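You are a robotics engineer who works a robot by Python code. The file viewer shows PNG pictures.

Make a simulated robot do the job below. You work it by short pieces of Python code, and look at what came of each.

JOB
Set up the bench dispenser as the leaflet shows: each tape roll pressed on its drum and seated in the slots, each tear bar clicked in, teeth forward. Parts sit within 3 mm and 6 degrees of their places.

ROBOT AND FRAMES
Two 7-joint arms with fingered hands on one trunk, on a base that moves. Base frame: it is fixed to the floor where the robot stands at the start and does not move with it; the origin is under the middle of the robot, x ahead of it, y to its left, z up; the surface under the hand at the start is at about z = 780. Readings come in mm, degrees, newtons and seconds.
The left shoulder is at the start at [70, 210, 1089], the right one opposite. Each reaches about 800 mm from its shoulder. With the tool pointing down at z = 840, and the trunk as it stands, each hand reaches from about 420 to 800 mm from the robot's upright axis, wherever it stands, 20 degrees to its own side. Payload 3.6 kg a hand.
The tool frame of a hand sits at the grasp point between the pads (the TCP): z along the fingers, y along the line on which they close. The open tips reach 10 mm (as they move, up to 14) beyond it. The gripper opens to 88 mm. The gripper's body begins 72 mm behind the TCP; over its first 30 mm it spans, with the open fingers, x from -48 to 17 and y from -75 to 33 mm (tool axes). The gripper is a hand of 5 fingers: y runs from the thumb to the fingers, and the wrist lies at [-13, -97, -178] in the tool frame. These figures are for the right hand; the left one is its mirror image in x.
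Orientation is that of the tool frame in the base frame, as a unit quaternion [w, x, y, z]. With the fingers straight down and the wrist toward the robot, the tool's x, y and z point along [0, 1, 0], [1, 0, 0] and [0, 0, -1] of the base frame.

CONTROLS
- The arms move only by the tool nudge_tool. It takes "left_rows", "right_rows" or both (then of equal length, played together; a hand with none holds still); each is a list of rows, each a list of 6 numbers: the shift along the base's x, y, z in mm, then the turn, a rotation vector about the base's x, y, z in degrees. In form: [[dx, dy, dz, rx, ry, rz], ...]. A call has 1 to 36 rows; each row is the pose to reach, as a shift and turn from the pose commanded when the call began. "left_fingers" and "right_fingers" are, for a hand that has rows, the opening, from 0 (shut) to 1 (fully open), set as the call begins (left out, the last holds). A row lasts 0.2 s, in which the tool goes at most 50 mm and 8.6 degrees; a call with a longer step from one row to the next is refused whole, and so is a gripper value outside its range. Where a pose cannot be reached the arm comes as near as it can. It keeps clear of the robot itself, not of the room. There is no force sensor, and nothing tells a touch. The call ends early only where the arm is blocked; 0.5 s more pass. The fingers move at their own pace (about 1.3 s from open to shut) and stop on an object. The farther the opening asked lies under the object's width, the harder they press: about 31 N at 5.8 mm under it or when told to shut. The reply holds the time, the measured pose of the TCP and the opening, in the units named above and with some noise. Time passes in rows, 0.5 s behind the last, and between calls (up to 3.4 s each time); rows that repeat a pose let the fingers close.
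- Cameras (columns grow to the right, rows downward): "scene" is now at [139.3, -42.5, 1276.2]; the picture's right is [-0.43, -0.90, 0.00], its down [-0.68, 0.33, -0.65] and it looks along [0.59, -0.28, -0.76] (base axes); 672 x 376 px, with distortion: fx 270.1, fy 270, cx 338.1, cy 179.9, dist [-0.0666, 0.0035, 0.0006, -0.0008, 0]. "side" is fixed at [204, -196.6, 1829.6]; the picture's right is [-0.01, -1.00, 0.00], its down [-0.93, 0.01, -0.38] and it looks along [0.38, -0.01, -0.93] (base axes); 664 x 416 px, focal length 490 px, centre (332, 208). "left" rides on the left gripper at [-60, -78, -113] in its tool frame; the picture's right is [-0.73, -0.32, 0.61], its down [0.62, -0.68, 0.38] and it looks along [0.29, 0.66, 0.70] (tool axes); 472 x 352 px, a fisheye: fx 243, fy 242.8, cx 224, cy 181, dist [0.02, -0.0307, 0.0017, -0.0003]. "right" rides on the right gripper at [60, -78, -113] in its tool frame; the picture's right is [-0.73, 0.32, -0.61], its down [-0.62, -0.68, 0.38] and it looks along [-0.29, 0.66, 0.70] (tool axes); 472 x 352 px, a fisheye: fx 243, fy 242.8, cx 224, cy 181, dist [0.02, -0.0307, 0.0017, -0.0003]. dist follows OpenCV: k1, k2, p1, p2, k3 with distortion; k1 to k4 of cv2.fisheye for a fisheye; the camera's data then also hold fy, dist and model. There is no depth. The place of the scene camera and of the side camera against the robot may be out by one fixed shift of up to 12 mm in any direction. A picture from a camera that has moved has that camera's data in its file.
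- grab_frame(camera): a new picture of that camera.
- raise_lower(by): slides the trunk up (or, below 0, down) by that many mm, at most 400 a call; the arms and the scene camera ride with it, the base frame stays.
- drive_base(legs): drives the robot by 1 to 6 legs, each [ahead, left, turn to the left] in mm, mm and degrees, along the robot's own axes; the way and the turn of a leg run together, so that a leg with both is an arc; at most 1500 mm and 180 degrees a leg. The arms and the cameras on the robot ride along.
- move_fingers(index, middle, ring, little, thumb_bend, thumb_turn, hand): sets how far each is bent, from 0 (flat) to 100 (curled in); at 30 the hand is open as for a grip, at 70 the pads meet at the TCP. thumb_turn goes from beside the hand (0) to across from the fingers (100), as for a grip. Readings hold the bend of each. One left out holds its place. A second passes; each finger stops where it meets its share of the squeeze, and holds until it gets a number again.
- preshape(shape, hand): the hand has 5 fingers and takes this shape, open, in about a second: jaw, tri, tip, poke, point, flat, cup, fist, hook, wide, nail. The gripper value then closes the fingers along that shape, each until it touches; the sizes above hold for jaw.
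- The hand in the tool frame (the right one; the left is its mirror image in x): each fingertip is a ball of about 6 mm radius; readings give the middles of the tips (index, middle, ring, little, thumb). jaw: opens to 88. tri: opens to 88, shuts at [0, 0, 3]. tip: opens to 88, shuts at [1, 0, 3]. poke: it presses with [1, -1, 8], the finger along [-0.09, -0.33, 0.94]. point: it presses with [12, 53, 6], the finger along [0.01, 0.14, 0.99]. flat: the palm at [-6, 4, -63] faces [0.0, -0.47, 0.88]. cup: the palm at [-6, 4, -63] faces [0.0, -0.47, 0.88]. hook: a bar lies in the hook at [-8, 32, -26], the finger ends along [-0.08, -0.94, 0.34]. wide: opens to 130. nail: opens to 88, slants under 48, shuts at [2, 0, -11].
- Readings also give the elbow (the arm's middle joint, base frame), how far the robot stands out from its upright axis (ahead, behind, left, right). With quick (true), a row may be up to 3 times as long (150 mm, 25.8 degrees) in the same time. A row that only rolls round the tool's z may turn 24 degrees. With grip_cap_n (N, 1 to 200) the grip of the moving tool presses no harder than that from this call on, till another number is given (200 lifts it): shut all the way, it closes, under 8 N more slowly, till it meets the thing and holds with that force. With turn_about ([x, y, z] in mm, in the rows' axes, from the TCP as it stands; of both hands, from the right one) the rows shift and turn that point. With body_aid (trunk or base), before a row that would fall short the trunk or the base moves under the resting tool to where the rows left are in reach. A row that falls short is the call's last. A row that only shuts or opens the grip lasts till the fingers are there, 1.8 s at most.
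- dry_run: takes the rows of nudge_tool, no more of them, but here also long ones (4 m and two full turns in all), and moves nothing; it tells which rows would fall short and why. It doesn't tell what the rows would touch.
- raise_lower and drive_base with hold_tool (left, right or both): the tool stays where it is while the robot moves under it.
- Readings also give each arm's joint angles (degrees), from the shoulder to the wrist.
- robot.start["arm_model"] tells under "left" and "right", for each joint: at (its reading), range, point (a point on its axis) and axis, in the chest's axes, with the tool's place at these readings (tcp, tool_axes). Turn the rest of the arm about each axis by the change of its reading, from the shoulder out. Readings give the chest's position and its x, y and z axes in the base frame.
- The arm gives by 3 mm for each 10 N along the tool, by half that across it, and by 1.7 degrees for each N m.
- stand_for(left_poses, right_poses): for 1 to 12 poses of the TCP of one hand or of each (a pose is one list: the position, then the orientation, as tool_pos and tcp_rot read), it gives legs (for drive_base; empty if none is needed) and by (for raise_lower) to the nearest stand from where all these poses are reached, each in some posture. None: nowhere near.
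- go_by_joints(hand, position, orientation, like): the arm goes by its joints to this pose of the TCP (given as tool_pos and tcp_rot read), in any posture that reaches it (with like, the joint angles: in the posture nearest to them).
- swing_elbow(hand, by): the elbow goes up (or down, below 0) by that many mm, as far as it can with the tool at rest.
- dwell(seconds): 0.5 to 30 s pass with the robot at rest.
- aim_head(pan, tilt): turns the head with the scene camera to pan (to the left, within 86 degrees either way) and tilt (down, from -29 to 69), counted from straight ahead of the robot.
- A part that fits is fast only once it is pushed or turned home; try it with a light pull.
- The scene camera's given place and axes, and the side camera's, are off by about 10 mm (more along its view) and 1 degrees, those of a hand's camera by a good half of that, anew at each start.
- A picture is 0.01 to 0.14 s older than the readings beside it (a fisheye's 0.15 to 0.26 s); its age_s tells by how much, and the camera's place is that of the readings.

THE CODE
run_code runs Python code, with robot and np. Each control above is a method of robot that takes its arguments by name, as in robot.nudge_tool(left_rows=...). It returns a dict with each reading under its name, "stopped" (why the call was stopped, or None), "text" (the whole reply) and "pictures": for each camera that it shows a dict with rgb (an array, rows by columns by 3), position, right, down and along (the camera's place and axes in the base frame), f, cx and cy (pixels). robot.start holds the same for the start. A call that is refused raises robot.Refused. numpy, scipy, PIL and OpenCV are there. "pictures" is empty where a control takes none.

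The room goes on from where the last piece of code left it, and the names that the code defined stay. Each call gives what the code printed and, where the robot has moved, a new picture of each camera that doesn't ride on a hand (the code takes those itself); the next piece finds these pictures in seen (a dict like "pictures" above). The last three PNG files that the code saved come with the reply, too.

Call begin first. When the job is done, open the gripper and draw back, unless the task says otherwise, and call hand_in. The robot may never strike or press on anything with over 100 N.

Request:
begin()

```text
The code runs in /workdir/runs/start0.
time: 0.0
left_tool_pos: [527.2, 35.3, 1050.5]
left_tcp_rot: [-0.001, 0.707, 0.708, -0.001]
left_finger_gap: 87.5
left_shape: jaw
left_bend: [30.0, 30.0, 30.0, 30.0, 30.0, 97.0]
left_fingertips: [[-4.3, 48.6, 1.4], [9.1, 49.9, 2.6], [23.2, 49.7, -0.1], [35.6, 48.0, -16.0], [0.2, -50.1, 0.6]]
left_joint angles: [117.2, 27.0, -97.1, 103.3, 78.7, -80.9, 77.8]
left_elbow: [328.9, 323.8, 1217.1]
right_tool_pos: [469.9, -350.7, 1135.2]
right_tcp_rot: [-0.002, 0.707, 0.707, 0.0]
right_finger_gap: 87.5
right_shape: jaw
right_bend: [30.0, 30.0, 30.0, 30.0, 30.0, 97.0]
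right_fingertips: [[4.8, 49.5, 2.4], [-9.5, 50.0, 2.2], [-23.4, 50.5, 0.0], [-36.4, 47.6, -15.9], [-0.2, -50.2, 0.9]]
right_joint angles: [-2.0, 121.0, 22.8, 106.6, -71.2, 64.9, -151.2]
right_elbow: [103.3, -470.2, 1256.0]
trunk travel left (down, up): [-625.0, 315.0]
robot x, y, heading: [1.1, -3.1, -0.1]
stands out: [592.0, 267.0, 383.0, 545.0]
chest position: [2.6, -1.9, 1089.8]
chest axes: [[1.0, 0.0, -0.0024], [0.0, 1.0, 0.001], [0.0024, -0.001, 1.0]]
head pan, tilt: [-25.5, 49.1]
at 0 s; pictures: scene, side
```

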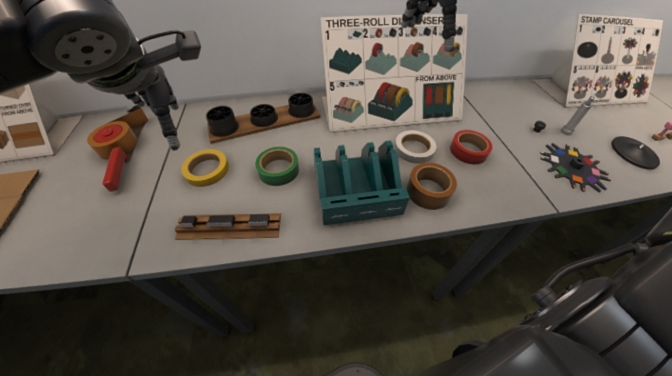

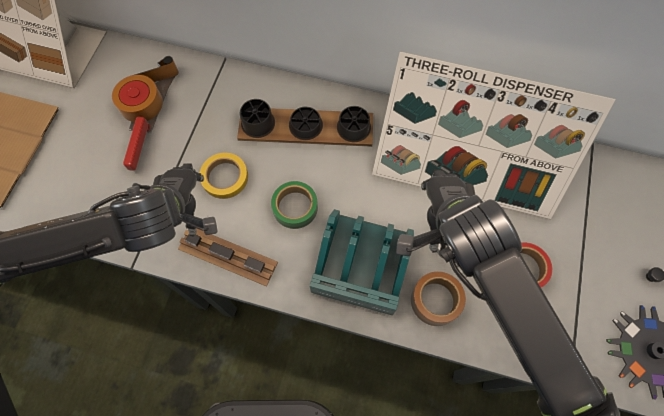

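```python
import cv2, json
from PIL import Image
print(robot.start.keys())
print(robot.start["arm_model"])
def save(rgb,name,scale=2,box=None):
    im=rgb
    if box is not None:
        x0,y0,x1,y1=box; im=im[y0:y1,x0:x1]
    im=cv2.resize(im,None,fx=scale,fy=scale,interpolation=cv2.INTER_CUBIC)
    Image.fromarray(im).save(name)
P0=robot.start['pictures']
for k,p in P0.items(): print(k,{a:b for a,b in p.items() if a!='rgb'})
save(P0['side']['rgb'],'a.png',5,(365,40,625,230))
r=robot.grab_frame(camera='right'); pr=r['pictures']['right']; save(pr['rgb'],'b.png',2.5)
print({a:b for a,b in pr.items() if a!='rgb'})
r=robot.grab_frame(camera='left'); pl=r['pictures']['left']; save(pl['rgb'],'c.png',2.5)
print({a:b for a,b in pl.items() if a!='rgb'})
print(r['text'])
```

```text
dict_keys(['stopped', 'text', 'time', 'left_tool_pos', 'left_tcp_rot', 'left_finger_gap', 'left_shape', 'left_bend', 'left_fingertips', 'left_joint angles', 'left_elbow', 'right_tool_pos', 'right_tcp_rot', 'right_finger_gap', 'right_shape', 'right_bend', 'right_fingertips', 'right_joint angles', 'right_elbow', 'trunk travel left (down, up)', 'robot x, y, heading', 'stands out', 'chest position', 'chest axes', 'head pan, tilt', 'pictures', 'arm_model'])
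{'left': {'at': [117.25, 26.95, -97.13, 103.27, 78.7, -80.91, 77.81], 'range': [[-66.0, 170.0], [-23.0, 147.0], [-147.0, 147.0], [2.0, 144.0], [-164.0, 164.0], [-81.0, 81.0], [-172.0, 172.0]], 'point': [[67.4, 143.5, 0.2], [67.4, 211.4, 0.1], [140.2, 253.1, 37.8], [323.4, 324.8, 128.6], [373.4, 241.9, 140.9], [425.4, 50.8, 141.1], [458.6, 50.8, 97.3]], 'axis': [[0.0, -1.0, 0.001], [-0.46, 0.0009, 0.8879], [-0.7915, -0.4537, -0.4096], [0.4065, 0.1097, -0.907], [-0.2626, 0.9649, -0.001], [-0.7785, -0.2125, -0.5906], [-0.6044, 0.0, 0.7967]], 'slides': [False, False, False, False, False, False, False], 'tcp': [522.9, 38.1, -36.4], 'tool_axes': [[-0.001, 1.0, -0.0008], [1.0, 0.001, 0.0032], [0.0032, -0.0008, -1.0]]}, 'right': {'at': [-1.96, 121.05, 22.82, 106.63, -71.17, 64.92, -151.21], 'range': [[-66.0, 170.0], [-23.0, 147.0], [-147.0, 147.0], [2.0, 144.0], [-164.0, 164.0], [-81.0, 81.0], [-172.0, 172.0]], 'point': [[67.4, -141.3, 0.5], [67.4, -209.2, 0.5], [68.9, -288.0, 48.0], [99.5, -466.0, 167.7], [190.5, -447.5, 197.9], [366.4, -361.0, 226.1], [399.7, -361.0, 182.3]], 'axis': [[0.0, -1.0, 0.001], [-0.9995, 0.0, 0.0318], [0.0164, -0.8562, 0.5164], [-0.3625, 0.4762, 0.8011], [0.8882, 0.4369, 0.1421], [-0.3843, 0.8759, -0.2917], [0.6047, 0.0001, -0.7964]], 'slides': [False, False, False, False, False, False, False], 'tcp': [463.9, -348.4, 48.6], 'tool_axes': [[-0.0008, 1.0, -0.0005], [1.0, 0.0008, 0.0036], [0.0036, -0.0005, -1.0]]}}
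scene {'position': array([ 139.3,  -42.5, 1276.2]), 'right': array([-4.307e-01, -9.025e-01,  1.000e-04]), 'down': array([-0.6842,  0.3264, -0.6522]), 'along': array([ 0.5885, -0.281 , -0.7581]), 'f': 270.1, 'cx': 338.1, 'cy': 179.9, 'fy': 270.0, 'dist': array([-0.0666,  0.0035,  0.0006, -0.0008,  0.    ]), 'model': 'radial', 'age_s': 0.031}
right {'position': array([ 391.5, -292.6, 1248.9]), 'right': array([ 0.3239, -0.7277,  0.6047]), 'down': array([-0.6814, -0.6228, -0.3845]), 'along': array([ 0.6564, -0.2875, -0.6975]), 'f': 243.0, 'cx': 224.0, 'cy': 181.0, 'fy': 242.8, 'dist': array([ 0.02  , -0.0307,  0.0017, -0.0003]), 'model': 'fisheye', 'age_s': 0.226}
left {'position': array([ 450.9,  -24.4, 1163.2]), 'right': array([-0.3233, -0.7258, -0.6072]), 'down': array([-0.6817,  0.6237, -0.3825]), 'along': array([ 0.6564,  0.2903, -0.6963]), 'f': 243.0, 'cx': 224.0, 'cy': 181.0, 'fy': 242.8, 'dist': array([ 0.02  , -0.0307,  0.0017, -0.0003]), 'model': 'fisheye', 'age_s': 0.22}
side {'position': array([ 204. , -196.6, 1829.6]), 'right': array([-0.0143, -0.9999,  0.    ]), 'down': array([-0.9266,  0.0132, -0.3758]), 'along': array([ 0.3757, -0.0054, -0.9267]), 'f': 489.6, 'cx': 332.0, 'cy': 208.0, 'age_s': 0.027}
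{'position': array([ 391.5, -292.6, 1248.9]), 'right': array([ 0.3239, -0.7277,  0.6047]), 'down': array([-0.6814, -0.6228, -0.3845]), 'along': array([ 0.6564, -0.2875, -0.6975]), 'f': 243.0, 'cx': 224.0, 'cy': 181.0, 'fy': 242.8, 'dist': array([ 0.02  , -0.0307,  0.0017, -0.0003]), 'model': 'fisheye', 'age_s': 0.226}
{'position': array([ 450.9,  -24.4, 1163.2]), 'right': array([-0.3233, -0.7258, -0.6072]), 'down': array([-0.6817,  0.6237, -0.3825]), 'along': array([ 0.6564,  0.2903, -0.6963]), 'f': 243.0, 'cx': 224.0, 'cy': 181.0, 'fy': 242.8, 'dist': array([ 0.02  , -0.0307,  0.0017, -0.0003]), 'model': 'fisheye', 'age_s': 0.22}
taken
at 0 s; pictures: a.png, b.png, c.png
```

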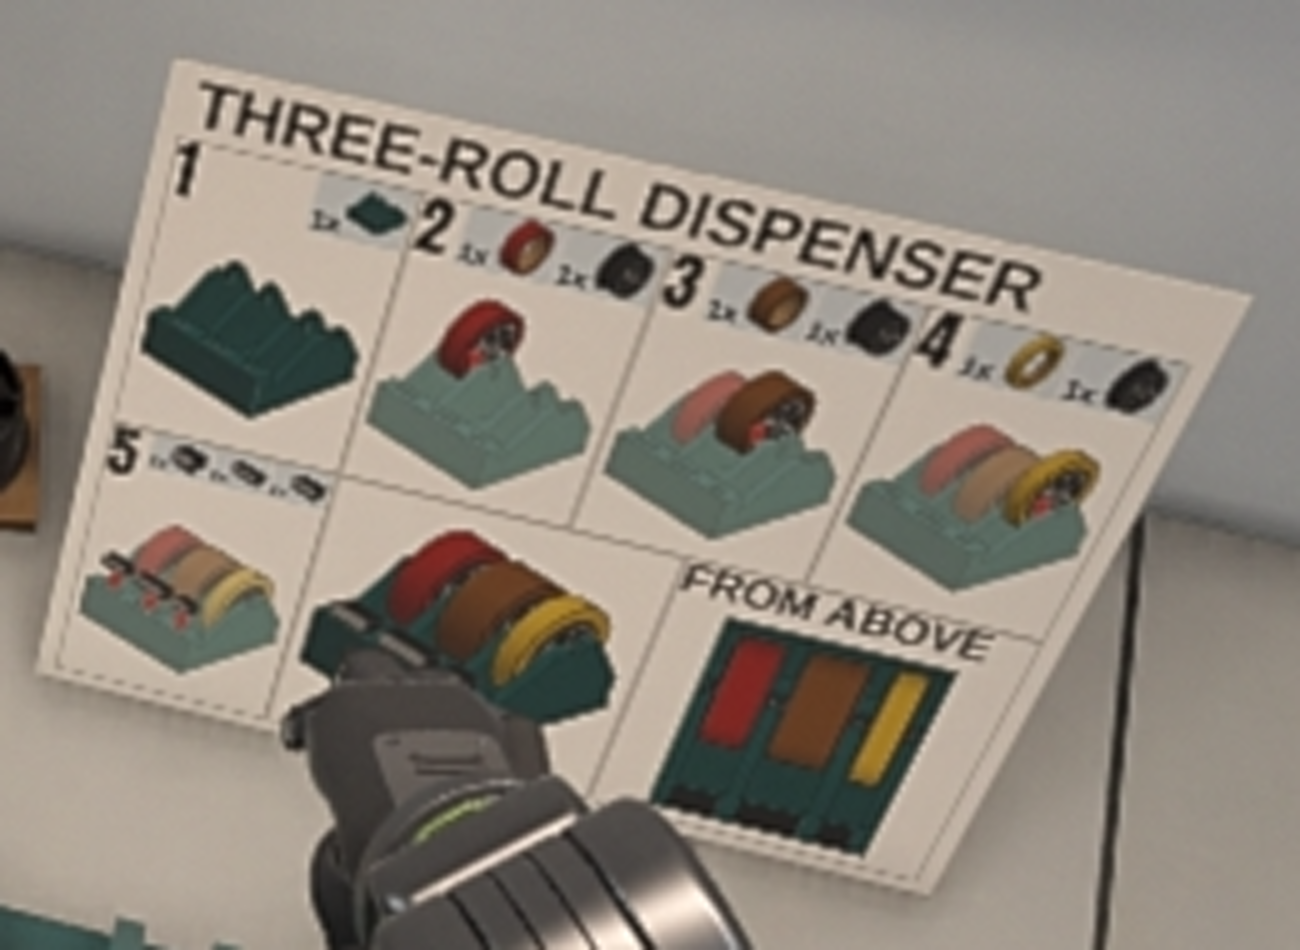

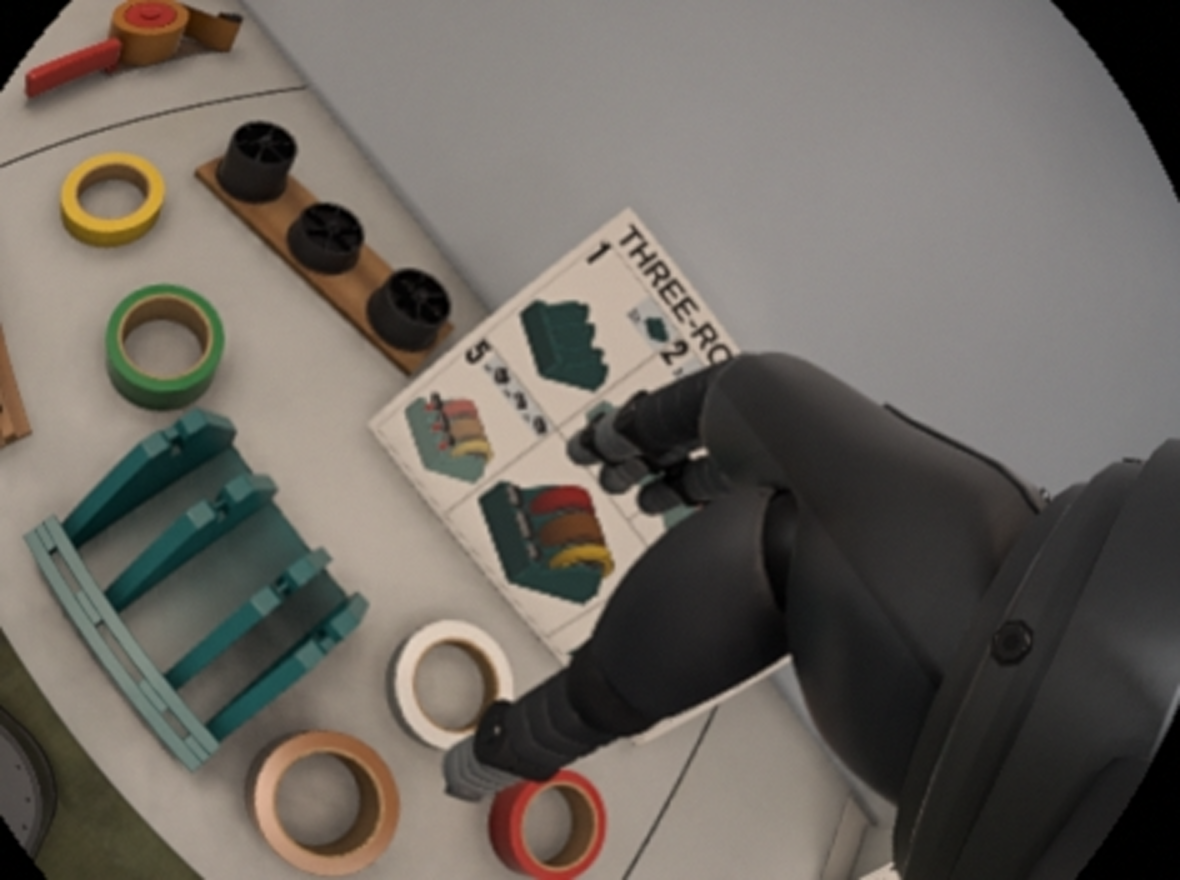

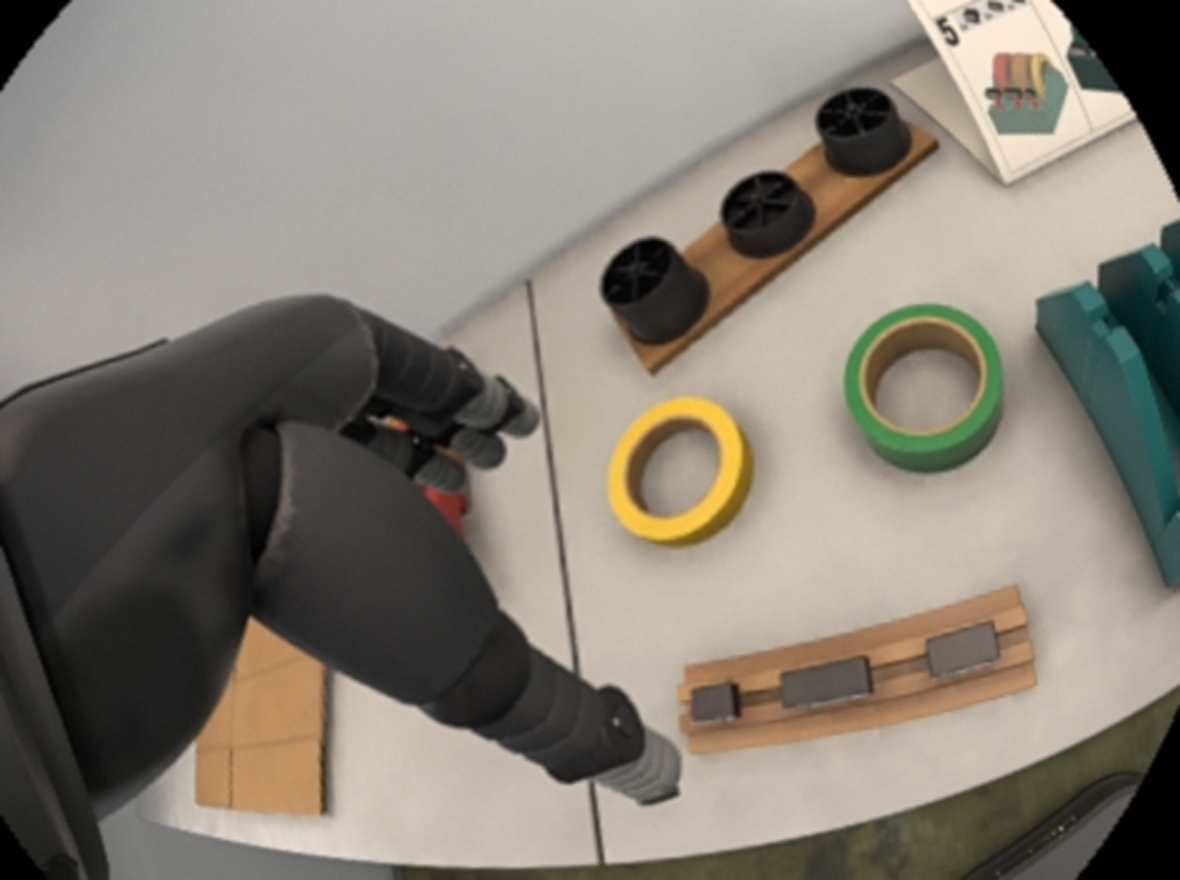

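```python
import time
from scipy.spatial.transform import Rotation as Rot
from scipy.optimize import least_squares
np.set_printoptions(precision=2,suppress=True,linewidth=150)
def camR(p):
    R=np.array([p['right'],p['down'],p['along']],float)
    u,s,vt=np.linalg.svd(R); return u@vt
def proj(p,X):
    X=np.asarray(X,float); sh=X.shape[:-1]
    c=(X.reshape(-1,3)-p['position'])@camR(p).T
    m=p.get('model'); fx=p['f']; fy=p.get('fy',fx)
    if m=='fisheye':
        r=np.hypot(c[:,0],c[:,1]); th=np.arctan2(r,c[:,2]); k=p['dist']
        td=th*(1+k[0]*th**2+k[1]*th**4+k[2]*th**6+k[3]*th**8)
        s=td/np.maximum(r,1e-9); x=c[:,0]*s; y=c[:,1]*s
    else:
        x=c[:,0]/c[:,2]; y=c[:,1]/c[:,2]
        if m=='radial':
            k1,k2,p1,p2,k3=p['dist']; r2=x*x+y*y; f=1+k1*r2+k2*r2**2+k3*r2**3
            x,y=x*f+2*p1*x*y+p2*(r2+2*x*x), y*f+p1*(r2+2*y*y)+2*p2*x*y
    return np.stack([fx*x+p['cx'],fy*y+p['cy']],-1).reshape(sh+(2,))
def ray(p,uv):
    uv=np.asarray(uv,float).reshape(-1,2)
    m=p.get('model'); fx=p['f']; fy=p.get('fy',fx)
    x=(uv[:,0]-p['cx'])/fx; y=(uv[:,1]-p['cy'])/fy
    if m=='fisheye':
        td=np.hypot(x,y); th=td.copy(); k=p['dist']
        for i in range(20): th=td/(1+k[0]*th**2+k[1]*th**4+k[2]*th**6+k[3]*th**8)
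        s=np.sin(th)/np.maximum(td,1e-9); d=np.stack([x*s,y*s,np.cos(th)],-1)
    else:
        if m=='radial':
            K=np.array([[fx,0,p['cx']],[0,fy,p['cy']],[0,0,1]])
            q=cv2.undistortPoints(uv.reshape(-1,1,2),K,np.array(p['dist'])).reshape(-1,2); x,y=q[:,0],q[:,1]
        d=np.stack([x,y,np.ones_like(x)],-1); d/=np.linalg.norm(d,axis=1)[:,None]
    return d@camR(p)
def onz(p,uv,z):
    d=ray(p,uv); t=(z-p['position'][2])/d[:,2]; X=p['position']+d*t[:,None]
    return X[0] if len(X)==1 else X
def tri(obs):
    A=np.zeros((3,3)); b=np.zeros(3)
    for p,uv in obs:
        d=ray(p,uv)[0]; M=np.eye(3)-np.outer(d,d); A+=M; b+=M@p['position']
    X=np.linalg.solve(A,b)
    return X,[np.round(proj(p,X)-np.array(uv),1) for p,uv in obs]
def ortho(p,z,xr,yr,s=2,grid=50):
    xs=np.arange(xr[1],xr[0],-1/s); ys=np.arange(yr[1],yr[0],-1/s)
    Y,X=np.meshgrid(ys,xs); W=np.stack([X,Y,np.full_like(X,z)],-1)
    uv=proj(p,W).astype(np.float32)
    im=cv2.remap(p['rgb'],uv[...,0],uv[...,1],cv2.INTER_CUBIC)
    if grid:
        ov=im.copy()
        for x in range(int(np.ceil(xr[0]/grid))*grid,int(xr[1]),grid):
            r=int(round((xr[1]-x)*s)); cv2.line(ov,(0,r),(im.shape[1],r),(0,255,255),1); cv2.putText(im,str(x),(2,r-2),0,0.45,(255,0,255),1); cv2.putText(ov,str(x),(2,r-2),0,0.45,(255,0,255),1)
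        for y in range(int(np.ceil(yr[0]/grid))*grid,int(yr[1]),grid):
            c=int(round((yr[1]-y)*s)); cv2.line(ov,(c,0),(c,im.shape[0]),(0,255,255),1); cv2.putText(im,str(y),(c+2,12),0,0.45,(255,0,255),1); cv2.putText(ov,str(y),(c+2,12),0,0.45,(255,0,255),1)
        im=cv2.addWeighted(im,0.7,ov,0.3,0)
    return im
def sv(im,name): Image.fromarray(im).save(name)
sv(ortho(P0['side'],780,(300,900),(-750,250),1.4),'a.png')
sv(ortho(pr,780,(300,900),(-750,250),1.4),'b.png')
sv(ortho(pl,780,(300,900),(-750,250),1.4),'c.png')
```

```text
at 0 s; pictures: a.png, b.png, c.png
```

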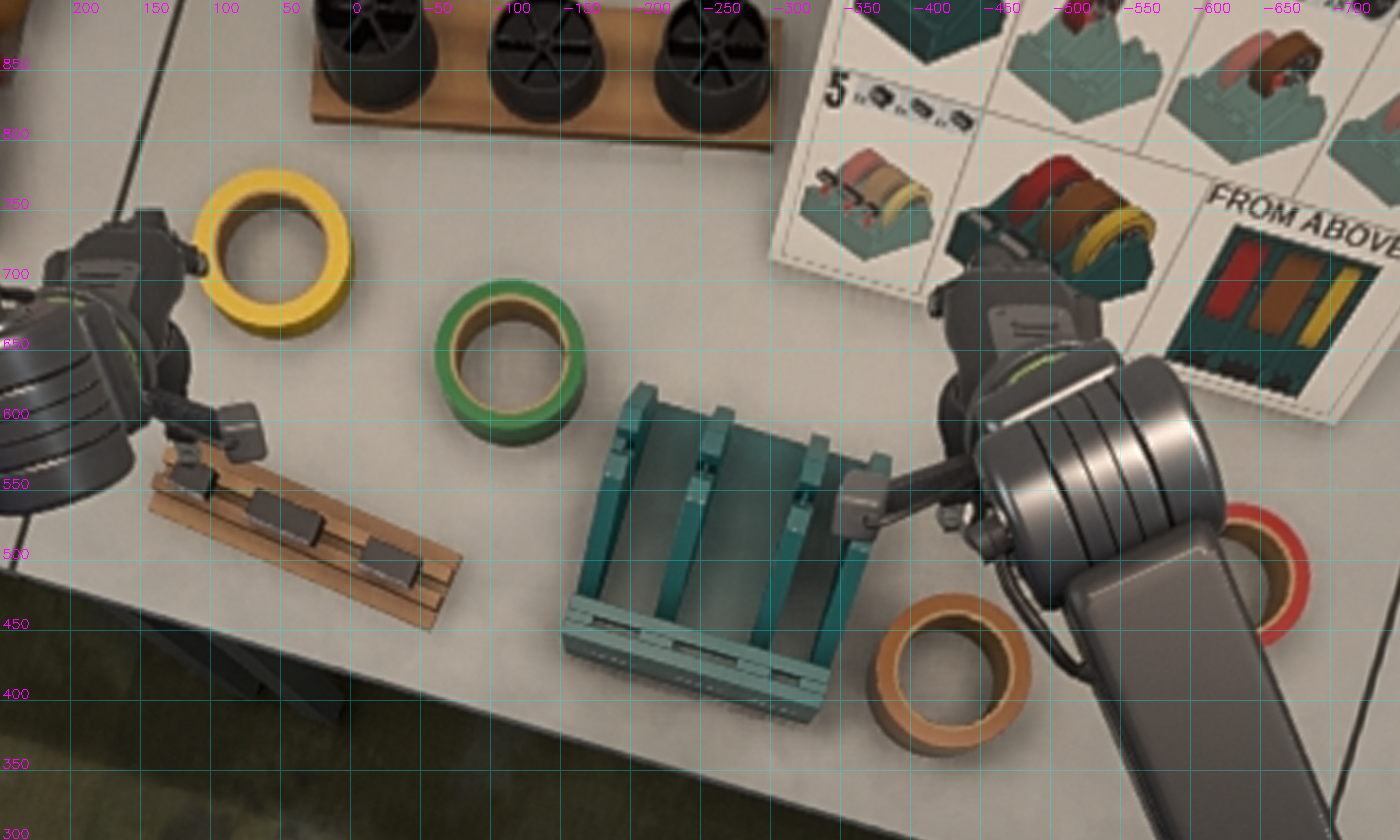

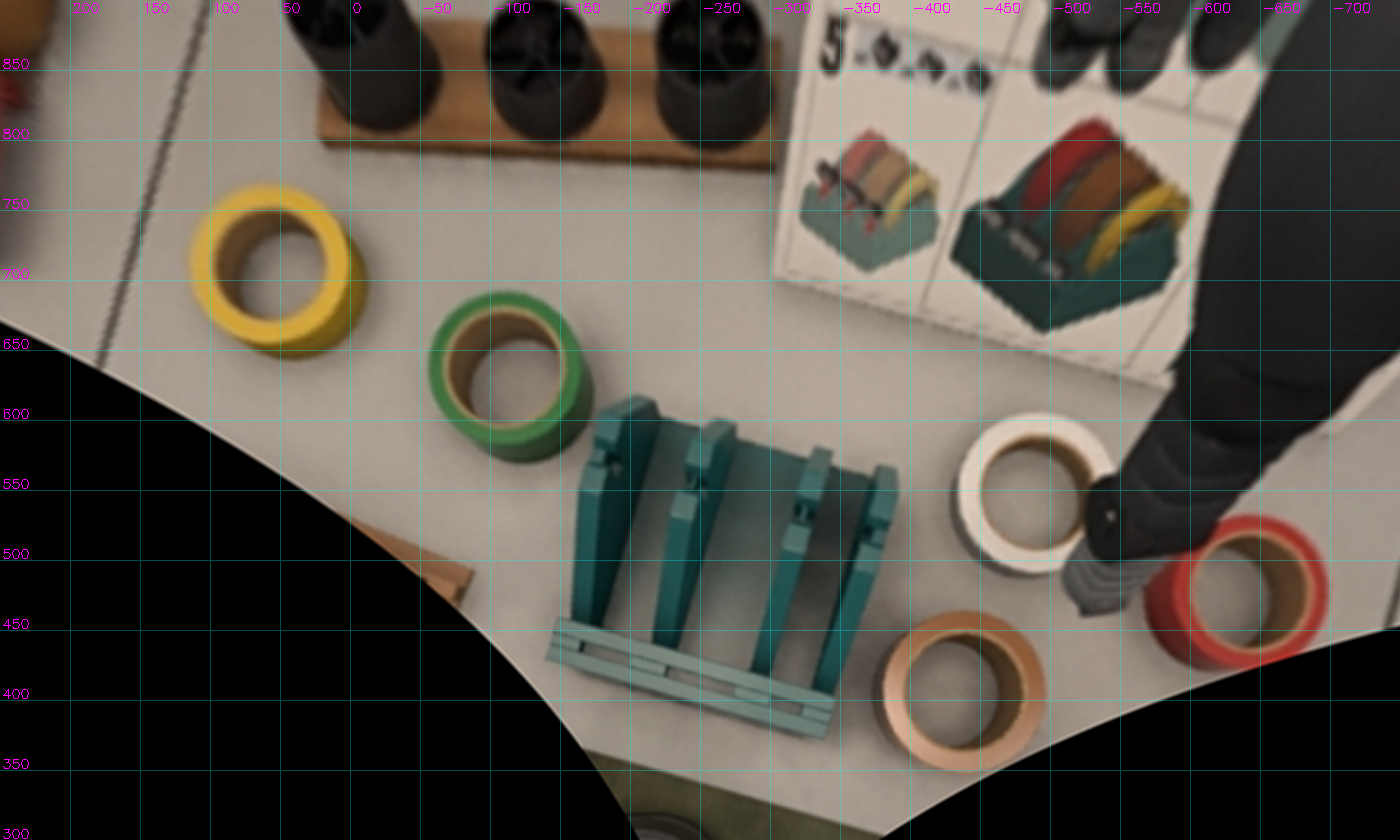

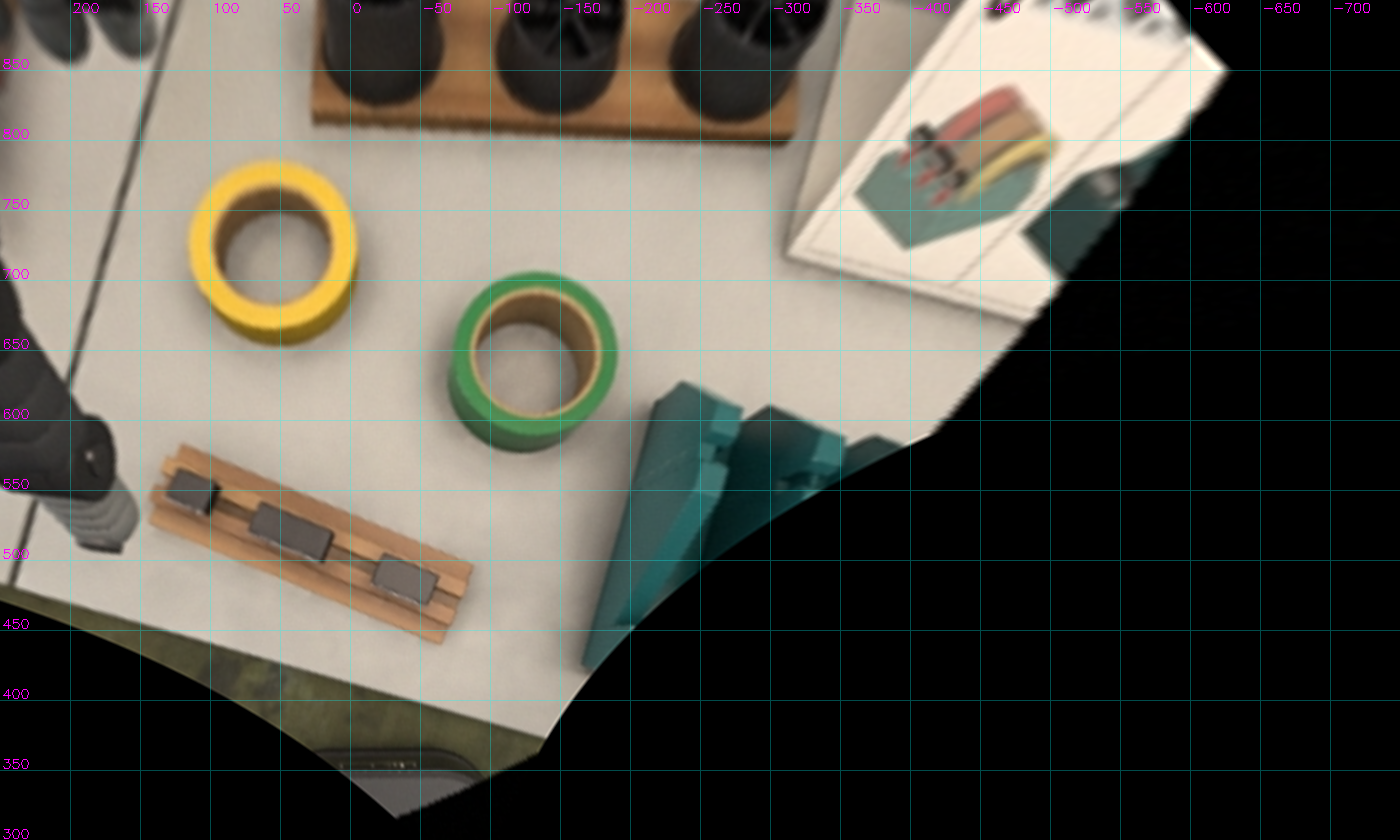

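```python
sc,sd=P0['scene'],P0['side']
for n,a,b in [('TL',(321,17),(400.5,52)),('TR',(467,14),(615,99)),('BL',(330,131),(373,174)),('BR',(463,121),(551,218.5))]:
    print(n,tri([(sc,a),(sd,b)]))
print('base front', [onz(sd,(270,402),z) for z in (200,300,400)])
S=dict(robot.start)
def q2R(q): return Rot.from_quat([q[1],q[2],q[3],q[0]]).as_matrix()
def R2q(R):
    q=Rot.from_matrix(R).as_quat(); return [float(q[3]),float(q[0]),float(q[1]),float(q[2])]
def upd(r):
    for k,v in r.items():
        if k not in('pictures',): S[k]=v
    return r
def pose(h): return np.array(S[h+'_tool_pos'],float), q2R(S[h+'_tcp_rot'])
RD=np.array([[0,1,0],[1,0,0],[0,0,-1.]]).T
def rz(a): return Rot.from_euler('z',a,degrees=True).as_matrix()
def ry(a): return Rot.from_euler('y',a,degrees=True).as_matrix()
def rx(a): return Rot.from_euler('x',a,degrees=True).as_matrix()
def rv(R): return np.degrees(Rot.from_matrix(R).as_rotvec())
def Rv(v): return Rot.from_rotvec(np.radians(v)).as_matrix()
CMD={h:pose(h) for h in('left','right')}
def sync(h=None):
    for k in ([h] if h else ['left','right']): CMD[k]=pose(k)
def mkrows(h,pts,step=35,astep=7,p0R0=None):
    p0,R0=p0R0 or CMD[h]; rows=[]; pa,Ra=p0,R0
    for p,R in pts:
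        p=np.array(p,float); R=Ra if R is None else R
        d=rv(R@Ra.T); n=max(1,int(np.ceil(max(np.linalg.norm(p-pa)/step,np.linalg.norm(d)/astep)-1e-6)))
        for i in range(1,n+1):
            pi=pa+(p-pa)*i/n; Ri=Rv(d*i/n)@Ra
            rows.append((pi,Ri))
        pa,Ra=p,R
    return rows
def rel(rows,p0,R0): return [[float(x) for x in list(p-p0)+list(rv(R@R0.T))] for p,R in rows]
def st(h):
    p,R=pose(h); cp,cR=CMD[h]
    print(h,'pos',p,'err',p-cp,'rerr',rv(R@cR.T),'gap',S[h+'_finger_gap'],'J',np.round(S[h+'_joint angles']),'t',S['time'])
def path(h,pts,step=35,astep=7,fingers=None,hold=0,quiet=False,**kw):
    rows=mkrows(h,pts,step,astep); rows+= [rows[-1]]*hold
    ok=True
    while rows:
        ch,rows=rows[:36],rows[36:]
        a={h+'_rows':rel(ch,*CMD[h])}
        if fingers is not None: a[h+'_fingers']=float(fingers); fingers=None
        r=upd(robot.nudge_tool(**a,**kw)); CMD[h]=ch[-1]
        if r['stopped']:
            print('STOPPED',r['stopped']); st(h); sync(h); ok=False; break
        extra=[l for l in r['text'].split('\n') if not any(l.startswith(k) for k in ('time','left_','right_','trunk travel','robot x','stands','chest','head'))]
        if extra and not quiet: print(extra)
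    if not quiet: st(h)
    return ok
def go(h,p,R=None,**kw): return path(h,[(p,R)],**kw)
def dry(h,pts,step=35,astep=7):
    rows=mkrows(h,pts,1e9,90)
    r=robot.dry_run(**{h+'_rows':rel(rows,*CMD[h])}); print(r['text']); return r
PICS=[]
def grab(c):
    r=upd(robot.grab_frame(camera=c)); p=dict(r['pictures'][c]); p['cam']=c; p['base']=list(S['robot x, y, heading'])
    if c in('left','right'): p['tool']=pose(c)
    p['id']=len(PICS); PICS.append(p); return p
r=robot.grab_frame(camera='right'); print(r.keys())
dry('right',[((400,-500,1080),RD)])
```

```text
TL (array([ 870.97, -343.56, 1026.55]), [array([0.8, 0.2]), array([-0.9, -0.5])])
TR (array([ 756.97, -759.84, 1018.66]), [array([0.4, 0.1]), array([-0.5, -0.4])])
BL (array([ 730.82, -301.41,  752.7 ]), [array([1.1, 0.2]), array([-1.2, -0.7])])
BR (array([ 610.93, -724.59,  739.38]), [array([-0.2, -0.1]), array([0.2, 0.3])])
base front [array([219.73,  -4.99, 200.  ]), array([218.76, -16.74, 300.  ]), array([217.8, -28.5, 400. ])]
dict_keys(['stopped', 'text', 'taken', 'pictures'])
right hand would fall short: row 1 (row 1: joint 6, 7 at its end (1 is at the shoulder); short by 7.0 mm and 0.0 degrees; another posture of the arm reaches the last pose; with body_aid the robot looks for a place from which the rows are in reach)
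right fingertips at the last pose, as now bent (base frame): [[447.0, -494.0, 1078.0], [448.0, -508.0, 1077.0], [448.0, -522.0, 1080.0], [446.0, -535.0, 1096.0], [348.0, -499.0, 1079.0]]
at 0 s; pictures: scene, side
```

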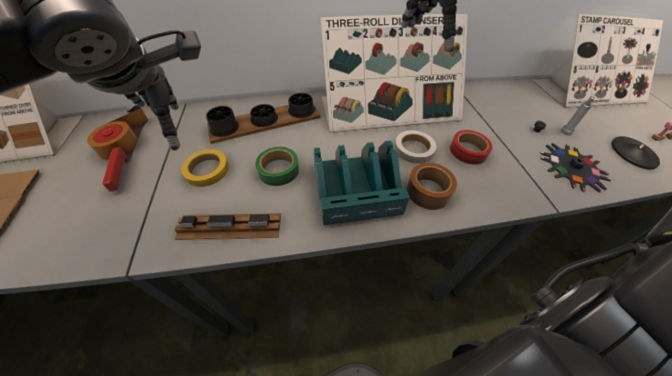

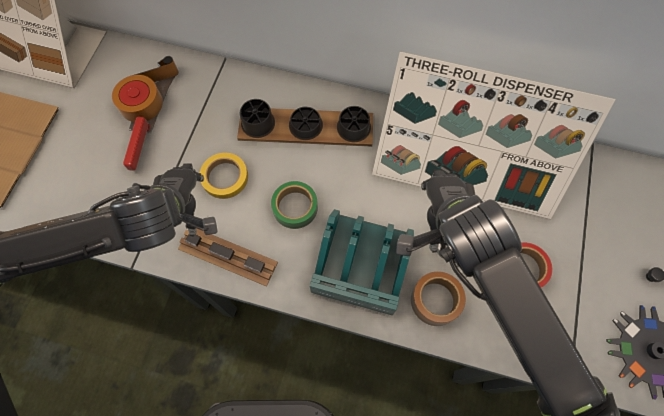

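```python
AM=robot.start['arm_model']
def chest():
    return np.array(S['chest position'],float), np.array(S['chest axes'],float).T
def fk_chest(h,q):
    m=AM[h]; R=np.eye(3); t=np.zeros(3); pts=[]; axs=[]
    for i in range(7):
        a=np.array(m['axis'][i]); a=a/np.linalg.norm(a); p=np.array(m['point'][i])
        pts.append(R@p+t); axs.append(R@a)
        th=np.radians(q[i]-m['at'][i]); K=np.array([[0,-a[2],a[1]],[a[2],0,-a[0]],[-a[1],a[0],0]])
        Ri=np.eye(3)+np.sin(th)*K+(1-np.cos(th))*K@K
        t=R@(p-Ri@p)+t; R=R@Ri
    return R@np.array(m['tcp'])+t, R@np.array(m['tool_axes']).T, np.array(pts), np.array(axs)
def fk(h,q,ch=None):
    c,C=ch or chest(); p,R,pts,axs=fk_chest(h,q); return C@p+c, C@R, pts@C.T+c
def ik1(h,p,R,q0,ch=None,margin=3,it=60):
    c,C=ch or chest(); pt=C.T@(np.array(p)-c); Rt=C.T@R
    rg=np.array(AM[h]['range']); lo,hi=rg[:,0]+margin,rg[:,1]-margin
    q=np.clip(np.array(q0,float),lo,hi)
    for i in range(it):
        pp,RR,pts,axs=fk_chest(h,q)
        e=np.r_[pt-pp,200*Rot.from_matrix(Rt@RR.T).as_rotvec()]
        if np.linalg.norm(e)<0.3: break
        J=np.vstack([np.cross(axs,pp-pts).T,200*axs.T])
        w=np.ones(7)
        for k in range(3):
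            Jw=J*w; dq=w*(Jw.T@np.linalg.solve(Jw@Jw.T+100*np.eye(6),e))
            bad=((q<=lo+1e-6)&(dq<0))|((q>=hi-1e-6)&(dq>0))
            if not (bad&(w>0)).any(): break
            w[bad]=0
        dq=np.degrees(dq); m=np.abs(dq).max()
        if m>25: dq*=25/m
        q=np.clip(q+dq,lo,hi)
    return q,np.linalg.norm(e)
def marg(h,q):
    rg=np.array(AM[h]['range']); return np.minimum(q-rg[:,0],rg[:,1]-q)
rng=np.random.default_rng(0)
def ikall(h,p,R,n=40,ch=None,margin=3):
    rg=np.array(AM[h]['range']); out=[]
    for i in range(n):
        q,e=ik1(h,p,R,rng.uniform(rg[:,0]*0.8+rg[:,1]*0.2,rg[:,0]*0.2+rg[:,1]*0.8),ch,margin)
        if e<0.5: out.append(q)
    out.sort(key=lambda q:-marg(h,q).min()); return out
def show(h,p,R,k=5,ch=None,n=40):
    o=ikall(h,p,R,n=n,ch=ch); print(h,np.array(p),len(o),'solutions')
    for q in o[:k]: print('  ',np.round(q),'m',round(marg(h,q).min()),'elbow',np.round(fk(h,q,ch)[2][3]))
for h in('left','right'):
    print(fk(h,S[h+'_joint angles'])[0],pose(h)[0])
t=time.time()
show('right',(470,-350,1135),RD,8)
show('right',(470,-600,830),rz(-20)@RD,8)
show('right',(500,-270,900),rz(-16)@RD,8)
show('left',(520,40,820),rz(-20)@RD,8)
print(time.time()-t)
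```

```text
[ 525.34   36.37 1051.97] [ 527.2   35.3 1050.5]
[ 466.81 -350.65 1136.58] [ 469.9 -350.7 1135.2]
right [ 470 -350 1135] 32 solutions
   [ -1. 124.  20. 106. 111. -62.  28.] m 19 elbow [ 101. -461. 1267.]
   [ -4. 121.  24. 106. 108. -65.  29.] m 16 elbow [ 107. -469. 1254.]
   [  3. 135.   7. 106. 123. -51.  21.] m 12 elbow [  88. -426. 1310.]
   [  3. 137.   6. 106. 125. -50.  20.] m 10 elbow [  86. -420. 1316.]
   [ -9. 116.  34. 106. 103. -71.  31.] m 10 elbow [ 117. -480. 1232.]
   [162. -15. 134. 106.  59.  53. 113.] m 8 elbow [ 180. -150. 1371.]
   [-14. 113.  40. 106. 101. -74.  31.] m 7 elbow [ 124. -485. 1219.]
   [ 160.  -17.  132.  106. -118.  -56.  -68.] m 6 elbow [ 189. -141. 1366.]
right [ 470 -600  830] 36 solutions
   [-20.  98.  -5.  84.  87. -31.  23.] m 46 elbow [ 112. -515. 1119.]
   [-23.  90.   8.  84.  79. -39.  21.] m 42 elbow [  98. -518. 1083.]
   [ 69.  90. -84.  84.  79. -39.  21.] m 42 elbow [  98. -518. 1082.]
   [ 62.  90. -77.  84.  79. -39.  21.] m 42 elbow [  98. -518. 1082.]
   [ 60.  90. -75.  84.  79. -39.  21.] m 42 elbow [  98. -518. 1082.]
   [ 49.  90. -64.  84.  79. -39.  21.] m 42 elbow [  98. -518. 1082.]
   [ 30.  90. -46.  84.  79. -40.  21.] m 41 elbow [  98. -518. 1082.]
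   [  91.   90. -106.   84.   79.  -39.   21.] m 41 elbow [  98. -518. 1082.]
right [ 500 -270  900] 26 solutions
   [-45. 128.  32. 123.  60. -55.  93.] m 19 elbow [ 227. -445. 1215.]
   [-47. 125.  36. 123.  59. -58.  92.] m 19 elbow [ 226. -452. 1202.]
   [-43. 130.  29. 123.  60. -53.  95.] m 17 elbow [ 228. -438. 1225.]
   [-42. 130.  28. 123.  60. -52.  95.] m 17 elbow [ 229. -438. 1226.]
   [ -42.  131.   27.  123. -120.   51.  -84.] m 16 elbow [ 229. -434. 1231.]
   [-53. 122.  43. 123.  58. -62.  89.] m 13 elbow [ 224. -462. 1181.]
   [ 117.   63. -124.  123.   57.  -68.   84.] m 13 elbow [ 221. -473. 1148.]
   [ 127.   59. -136.  123. -122.   62.  -92.] m 11 elbow [ 223. -464. 1178.]
left [520  40 820] 15 solutions
   [  92.   32. -110.  109.   48.  -56.   75.] m 25 elbow [ 345.  348. 1091.]
   [ 106.   25. -127.  109.   50.  -45.   87.] m 20 elbow [ 351.  319. 1153.]
   [ 82.  34. -98. 109.  46. -63.  68.] m 18 elbow [ 338.  357. 1051.]
   [ 67.  34. -79. 109.  41. -72.  57.] m 9 elbow [321. 355. 988.]
   [ 62.  33. -74. 109.  39. -75.  54.] m 6 elbow [316. 352. 970.]
   [  61.   32.  -72.  109. -142.   75. -127.] m 6 elbow [314. 350. 965.]
   [ 61.  32. -72. 109.  38. -76.  52.] m 5 elbow [313. 350. 963.]
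   [ 60.  32. -71. 109.  38. -76.  52.] m 5 elbow [312. 349. 960.]
1.4271743297576904
at 0 s; pictures: none, as the robot has not moved
```

```python
def gj(h,p,R,like=None):
    a=dict(hand=h,position=[float(x) for x in p],orientation=R2q(R))
    if like is not None: a['like']=[float(x) for x in like]
    r=upd(robot.go_by_joints(**a)); CMD[h]=(np.array(p,float),R)
    if r['stopped']: print('STOPPED',r['stopped']); st(h); sync(h)
    else: st(h)
    return r
o=ikall('right',(440,-520,1100),rz(-10)@RD); print(o[:3])
r=gj('right',(440,-520,1100),rz(-10)@RD,like=[-5,115,10,95,105,-50,15]); print(r['text'])
```

```text
[array([ 15.38, 123.3 , -13.68,  94.21, 117.74, -54.83,   7.44]), array([ 20.61, 107.4 ,  -2.62,  94.19,  99.94, -70.79,  13.53]), array([  5.94, 141.28, -25.47,  94.2 , 148.29, -40.09, -11.05])]
right pos [ 439.8 -520.3 1099.9] err [-0.2 -0.3 -0.1] rerr [-0.09 -0.07  0.02] gap 87.8 J [ 19. 116.  -9.  94. 109. -62.  11.] t 4.6
time: 4.6
left_tool_pos: [527.2, 35.4, 1050.3]
left_tcp_rot: [-0.002, 0.707, 0.708, -0.002]
left_finger_gap: 87.5
left_shape: jaw
left_bend: [30.0, 30.0, 30.0, 30.0, 30.0, 97.0]
left_fingertips: [[-4.3, 48.6, 1.4], [9.1, 49.9, 2.6], [23.2, 49.7, -0.1], [35.6, 48.0, -16.0], [0.2, -50.1, 0.6]]
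left_joint angles: [117.3, 27.0, -97.1, 103.2, 78.8, -81.0, 77.6]
left_elbow: [328.9, 323.8, 1217.1]
right_tool_pos: [439.8, -520.3, 1099.9]
right_tcp_rot: [0.001, 0.766, 0.643, 0.0]
right_finger_gap: 87.8
right_shape: jaw
right_bend: [30.0, 30.0, 30.0, 30.0, 30.0, 97.0]
right_fingertips: [[4.8, 49.5, 2.4], [-9.5, 50.0, 2.2], [-23.4, 50.5, 0.0], [-36.4, 47.6, -15.9], [-0.2, -50.2, 0.9]]
right_joint angles: [19.3, 116.1, -9.2, 94.5, 108.8, -62.4, 11.2]
right_elbow: [54.1, -486.3, 1220.8]
trunk travel left (down, up): [-625.0, 315.0]
robot x, y, heading: [1.1, -3.1, -0.1]
stands out: [592.0, 267.0, 383.0, 576.0]
chest position: [2.1, -1.3, 1088.4]
chest axes: [[1.0, 0.0, -0.0022], [0.0, 1.0, 0.0014], [0.0022, -0.0014, 1.0]]
head pan, tilt: [-25.5, 49.1]
at 5 s; pictures: scene, side
```

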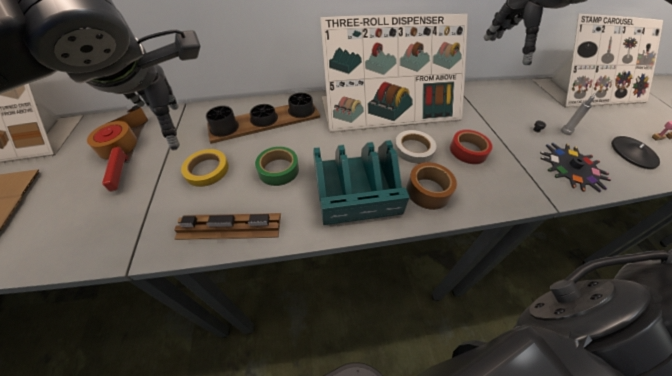

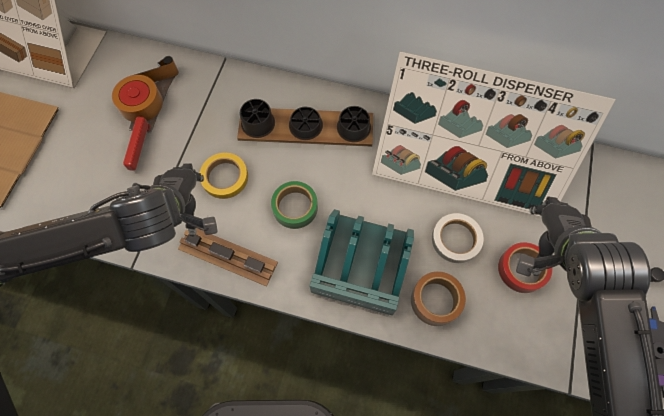

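```python
def vcam(p,target,fov=40,size=900,up=(0,0,1),asp=1.0):
    a=np.array(target,float)-p['position']; a/=np.linalg.norm(a)
    r=np.cross(a,up); r/=np.linalg.norm(r); d=np.cross(a,r)
    W=int(size*asp); f=size/2/np.tan(np.radians(fov/2))
    u,v=np.meshgrid(np.arange(W)-W/2,np.arange(size)-size/2)
    D=a+u[...,None]/f*r+v[...,None]/f*d
    uv=proj(p,p['position']+D*100).astype(np.float32)
    im=cv2.remap(p['rgb'],uv[...,0],uv[...,1],cv2.INTER_CUBIC)
    return dict(rgb=im,position=p['position'],right=r,down=d,along=a,f=f,cx=W/2,cy=size/2)
def gam(im,g=0.6): return (255*(im/255.)**g).astype(np.uint8)
def grabn(c,n=3):
    ps=[]
    for i in range(n):
        r=robot.grab_frame(camera=c); ps.append(r['pictures'][c])
    p=dict(ps[-1]); p['rgb']=np.clip(np.mean([q['rgb'].astype(float) for q in ps],0)+0.5,0,255).astype(np.uint8)
    p['same']=bool(n>1 and (ps[0]['rgb']==ps[-1]['rgb']).all())
    p['cam']=c; p['base']=list(S['robot x, y, heading'])
    if c in('left','right'): p['tool']=pose(c); p['q']=list(S[c+'_joint angles'])
    p['id']=len(PICS); PICS.append(p); return p
p1=grabn('right'); print(p1['same'])
go('right',(500,-600,960),rz(-10)@RD)
p2=grabn('right'); save(p2['rgb'],'a.png',2.5)
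sv(vcam(p2,(730,-520,890),fov=60,asp=1.5)['rgb'],'b.png')
```

```text
False
["right joints allow a turn about the tool's z of: [110.0, -50.0]"]
right pos [ 500.7 -600.3  956.8] err [ 0.7 -0.3 -3.2] rerr [0.   0.   0.02] gap 87.8 J [-18. 105.   8.  75. 108. -47.  -3.] t 6.3
at 6 s; pictures: scene, side, a.png, b.png
```

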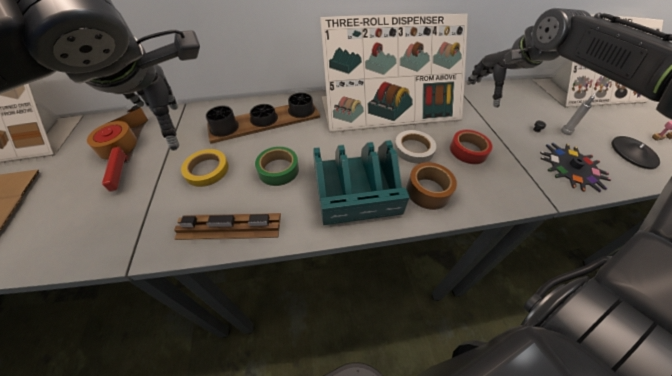

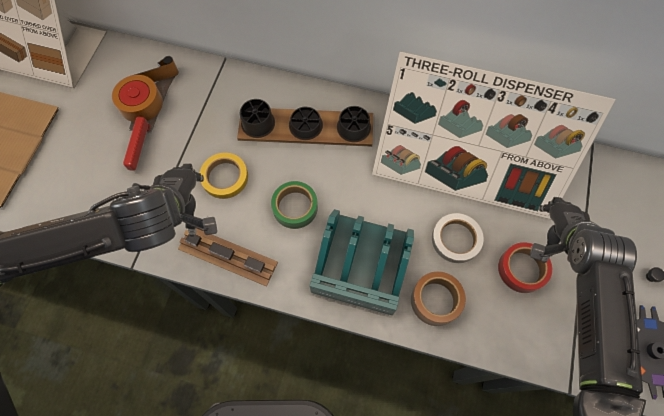

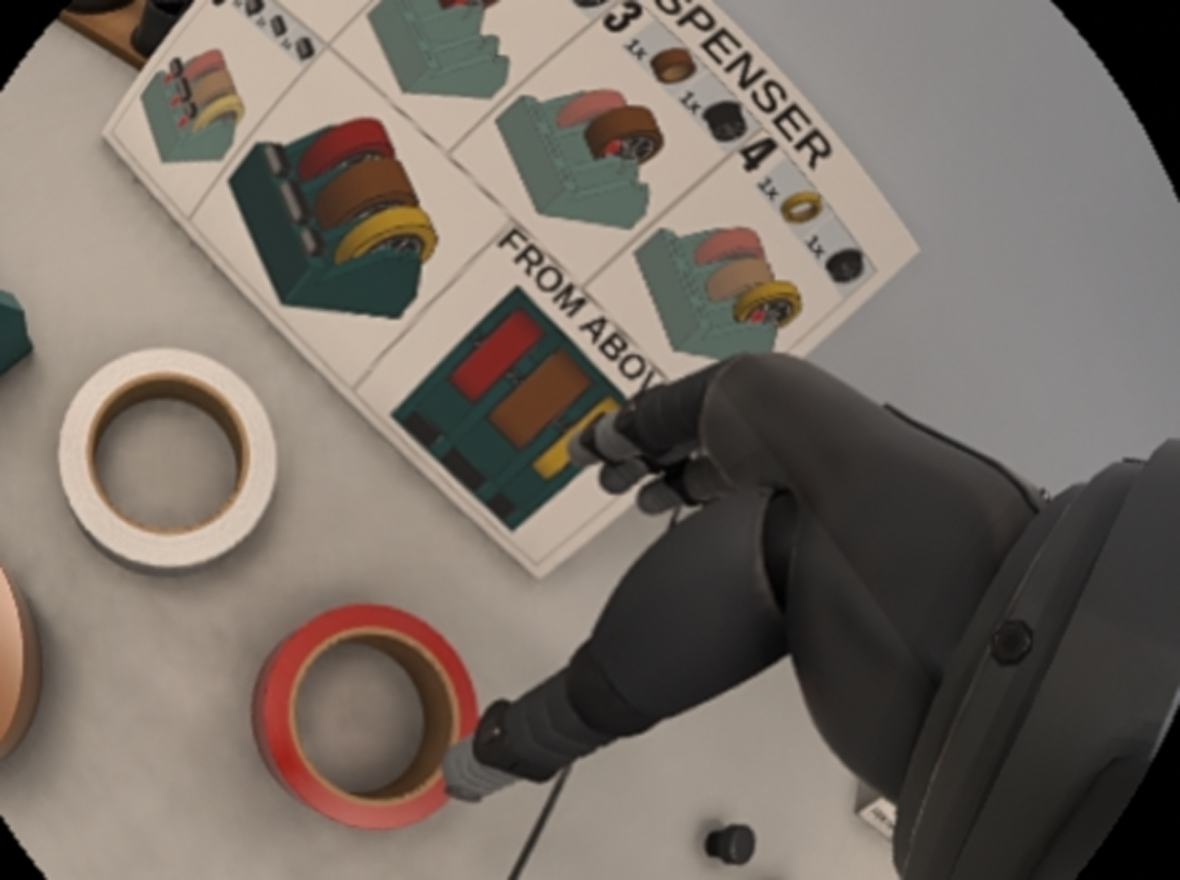

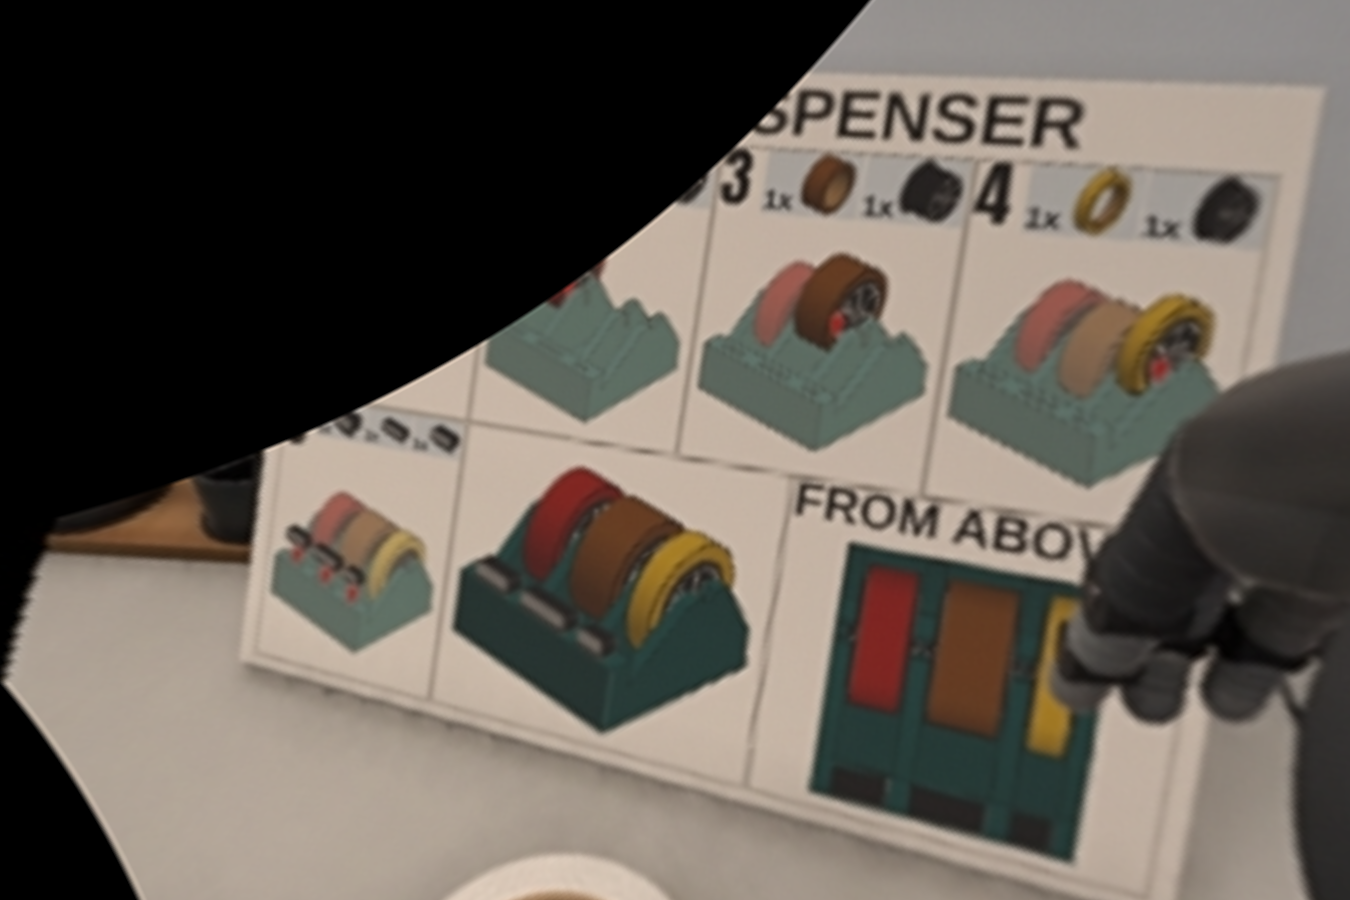

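```python
go('right',(610,-520,1000),rz(-5)@RD)
p3=grabn('right')
sv(vcam(p3,(775,-480,930),fov=60,asp=1.5)['rgb'],'a.png')
go('right',(620,-420,930),rz(-5)@RD)
p4=grabn('right'); save(p4['rgb'],'b.png',2.5)
sv(vcam(p4,(735,-400,850),fov=60,asp=1.5)['rgb'],'c.png')
```

```text
["right joints allow a turn about the tool's z of: [80.0, -30.0]"]
right pos [ 610.4 -519.2  999.5] err [ 0.4  0.8 -0.5] rerr [0.18 0.32 0.22] gap 87.8 J [-47. 126.  29.  60. 126. -46.  -6.] t 7.9
["right joints allow a turn about the tool's z of: [80.0, -50.0]"]
right pos [ 619.8 -420.4  930.2] err [-0.2 -0.4  0.2] rerr [0.09 0.24 0.22] gap 87.8 J [-46. 135.  17.  79. 118. -28.  19.] t 9.3
at 9 s; pictures: scene, side, a.png, b.png, c.png
```

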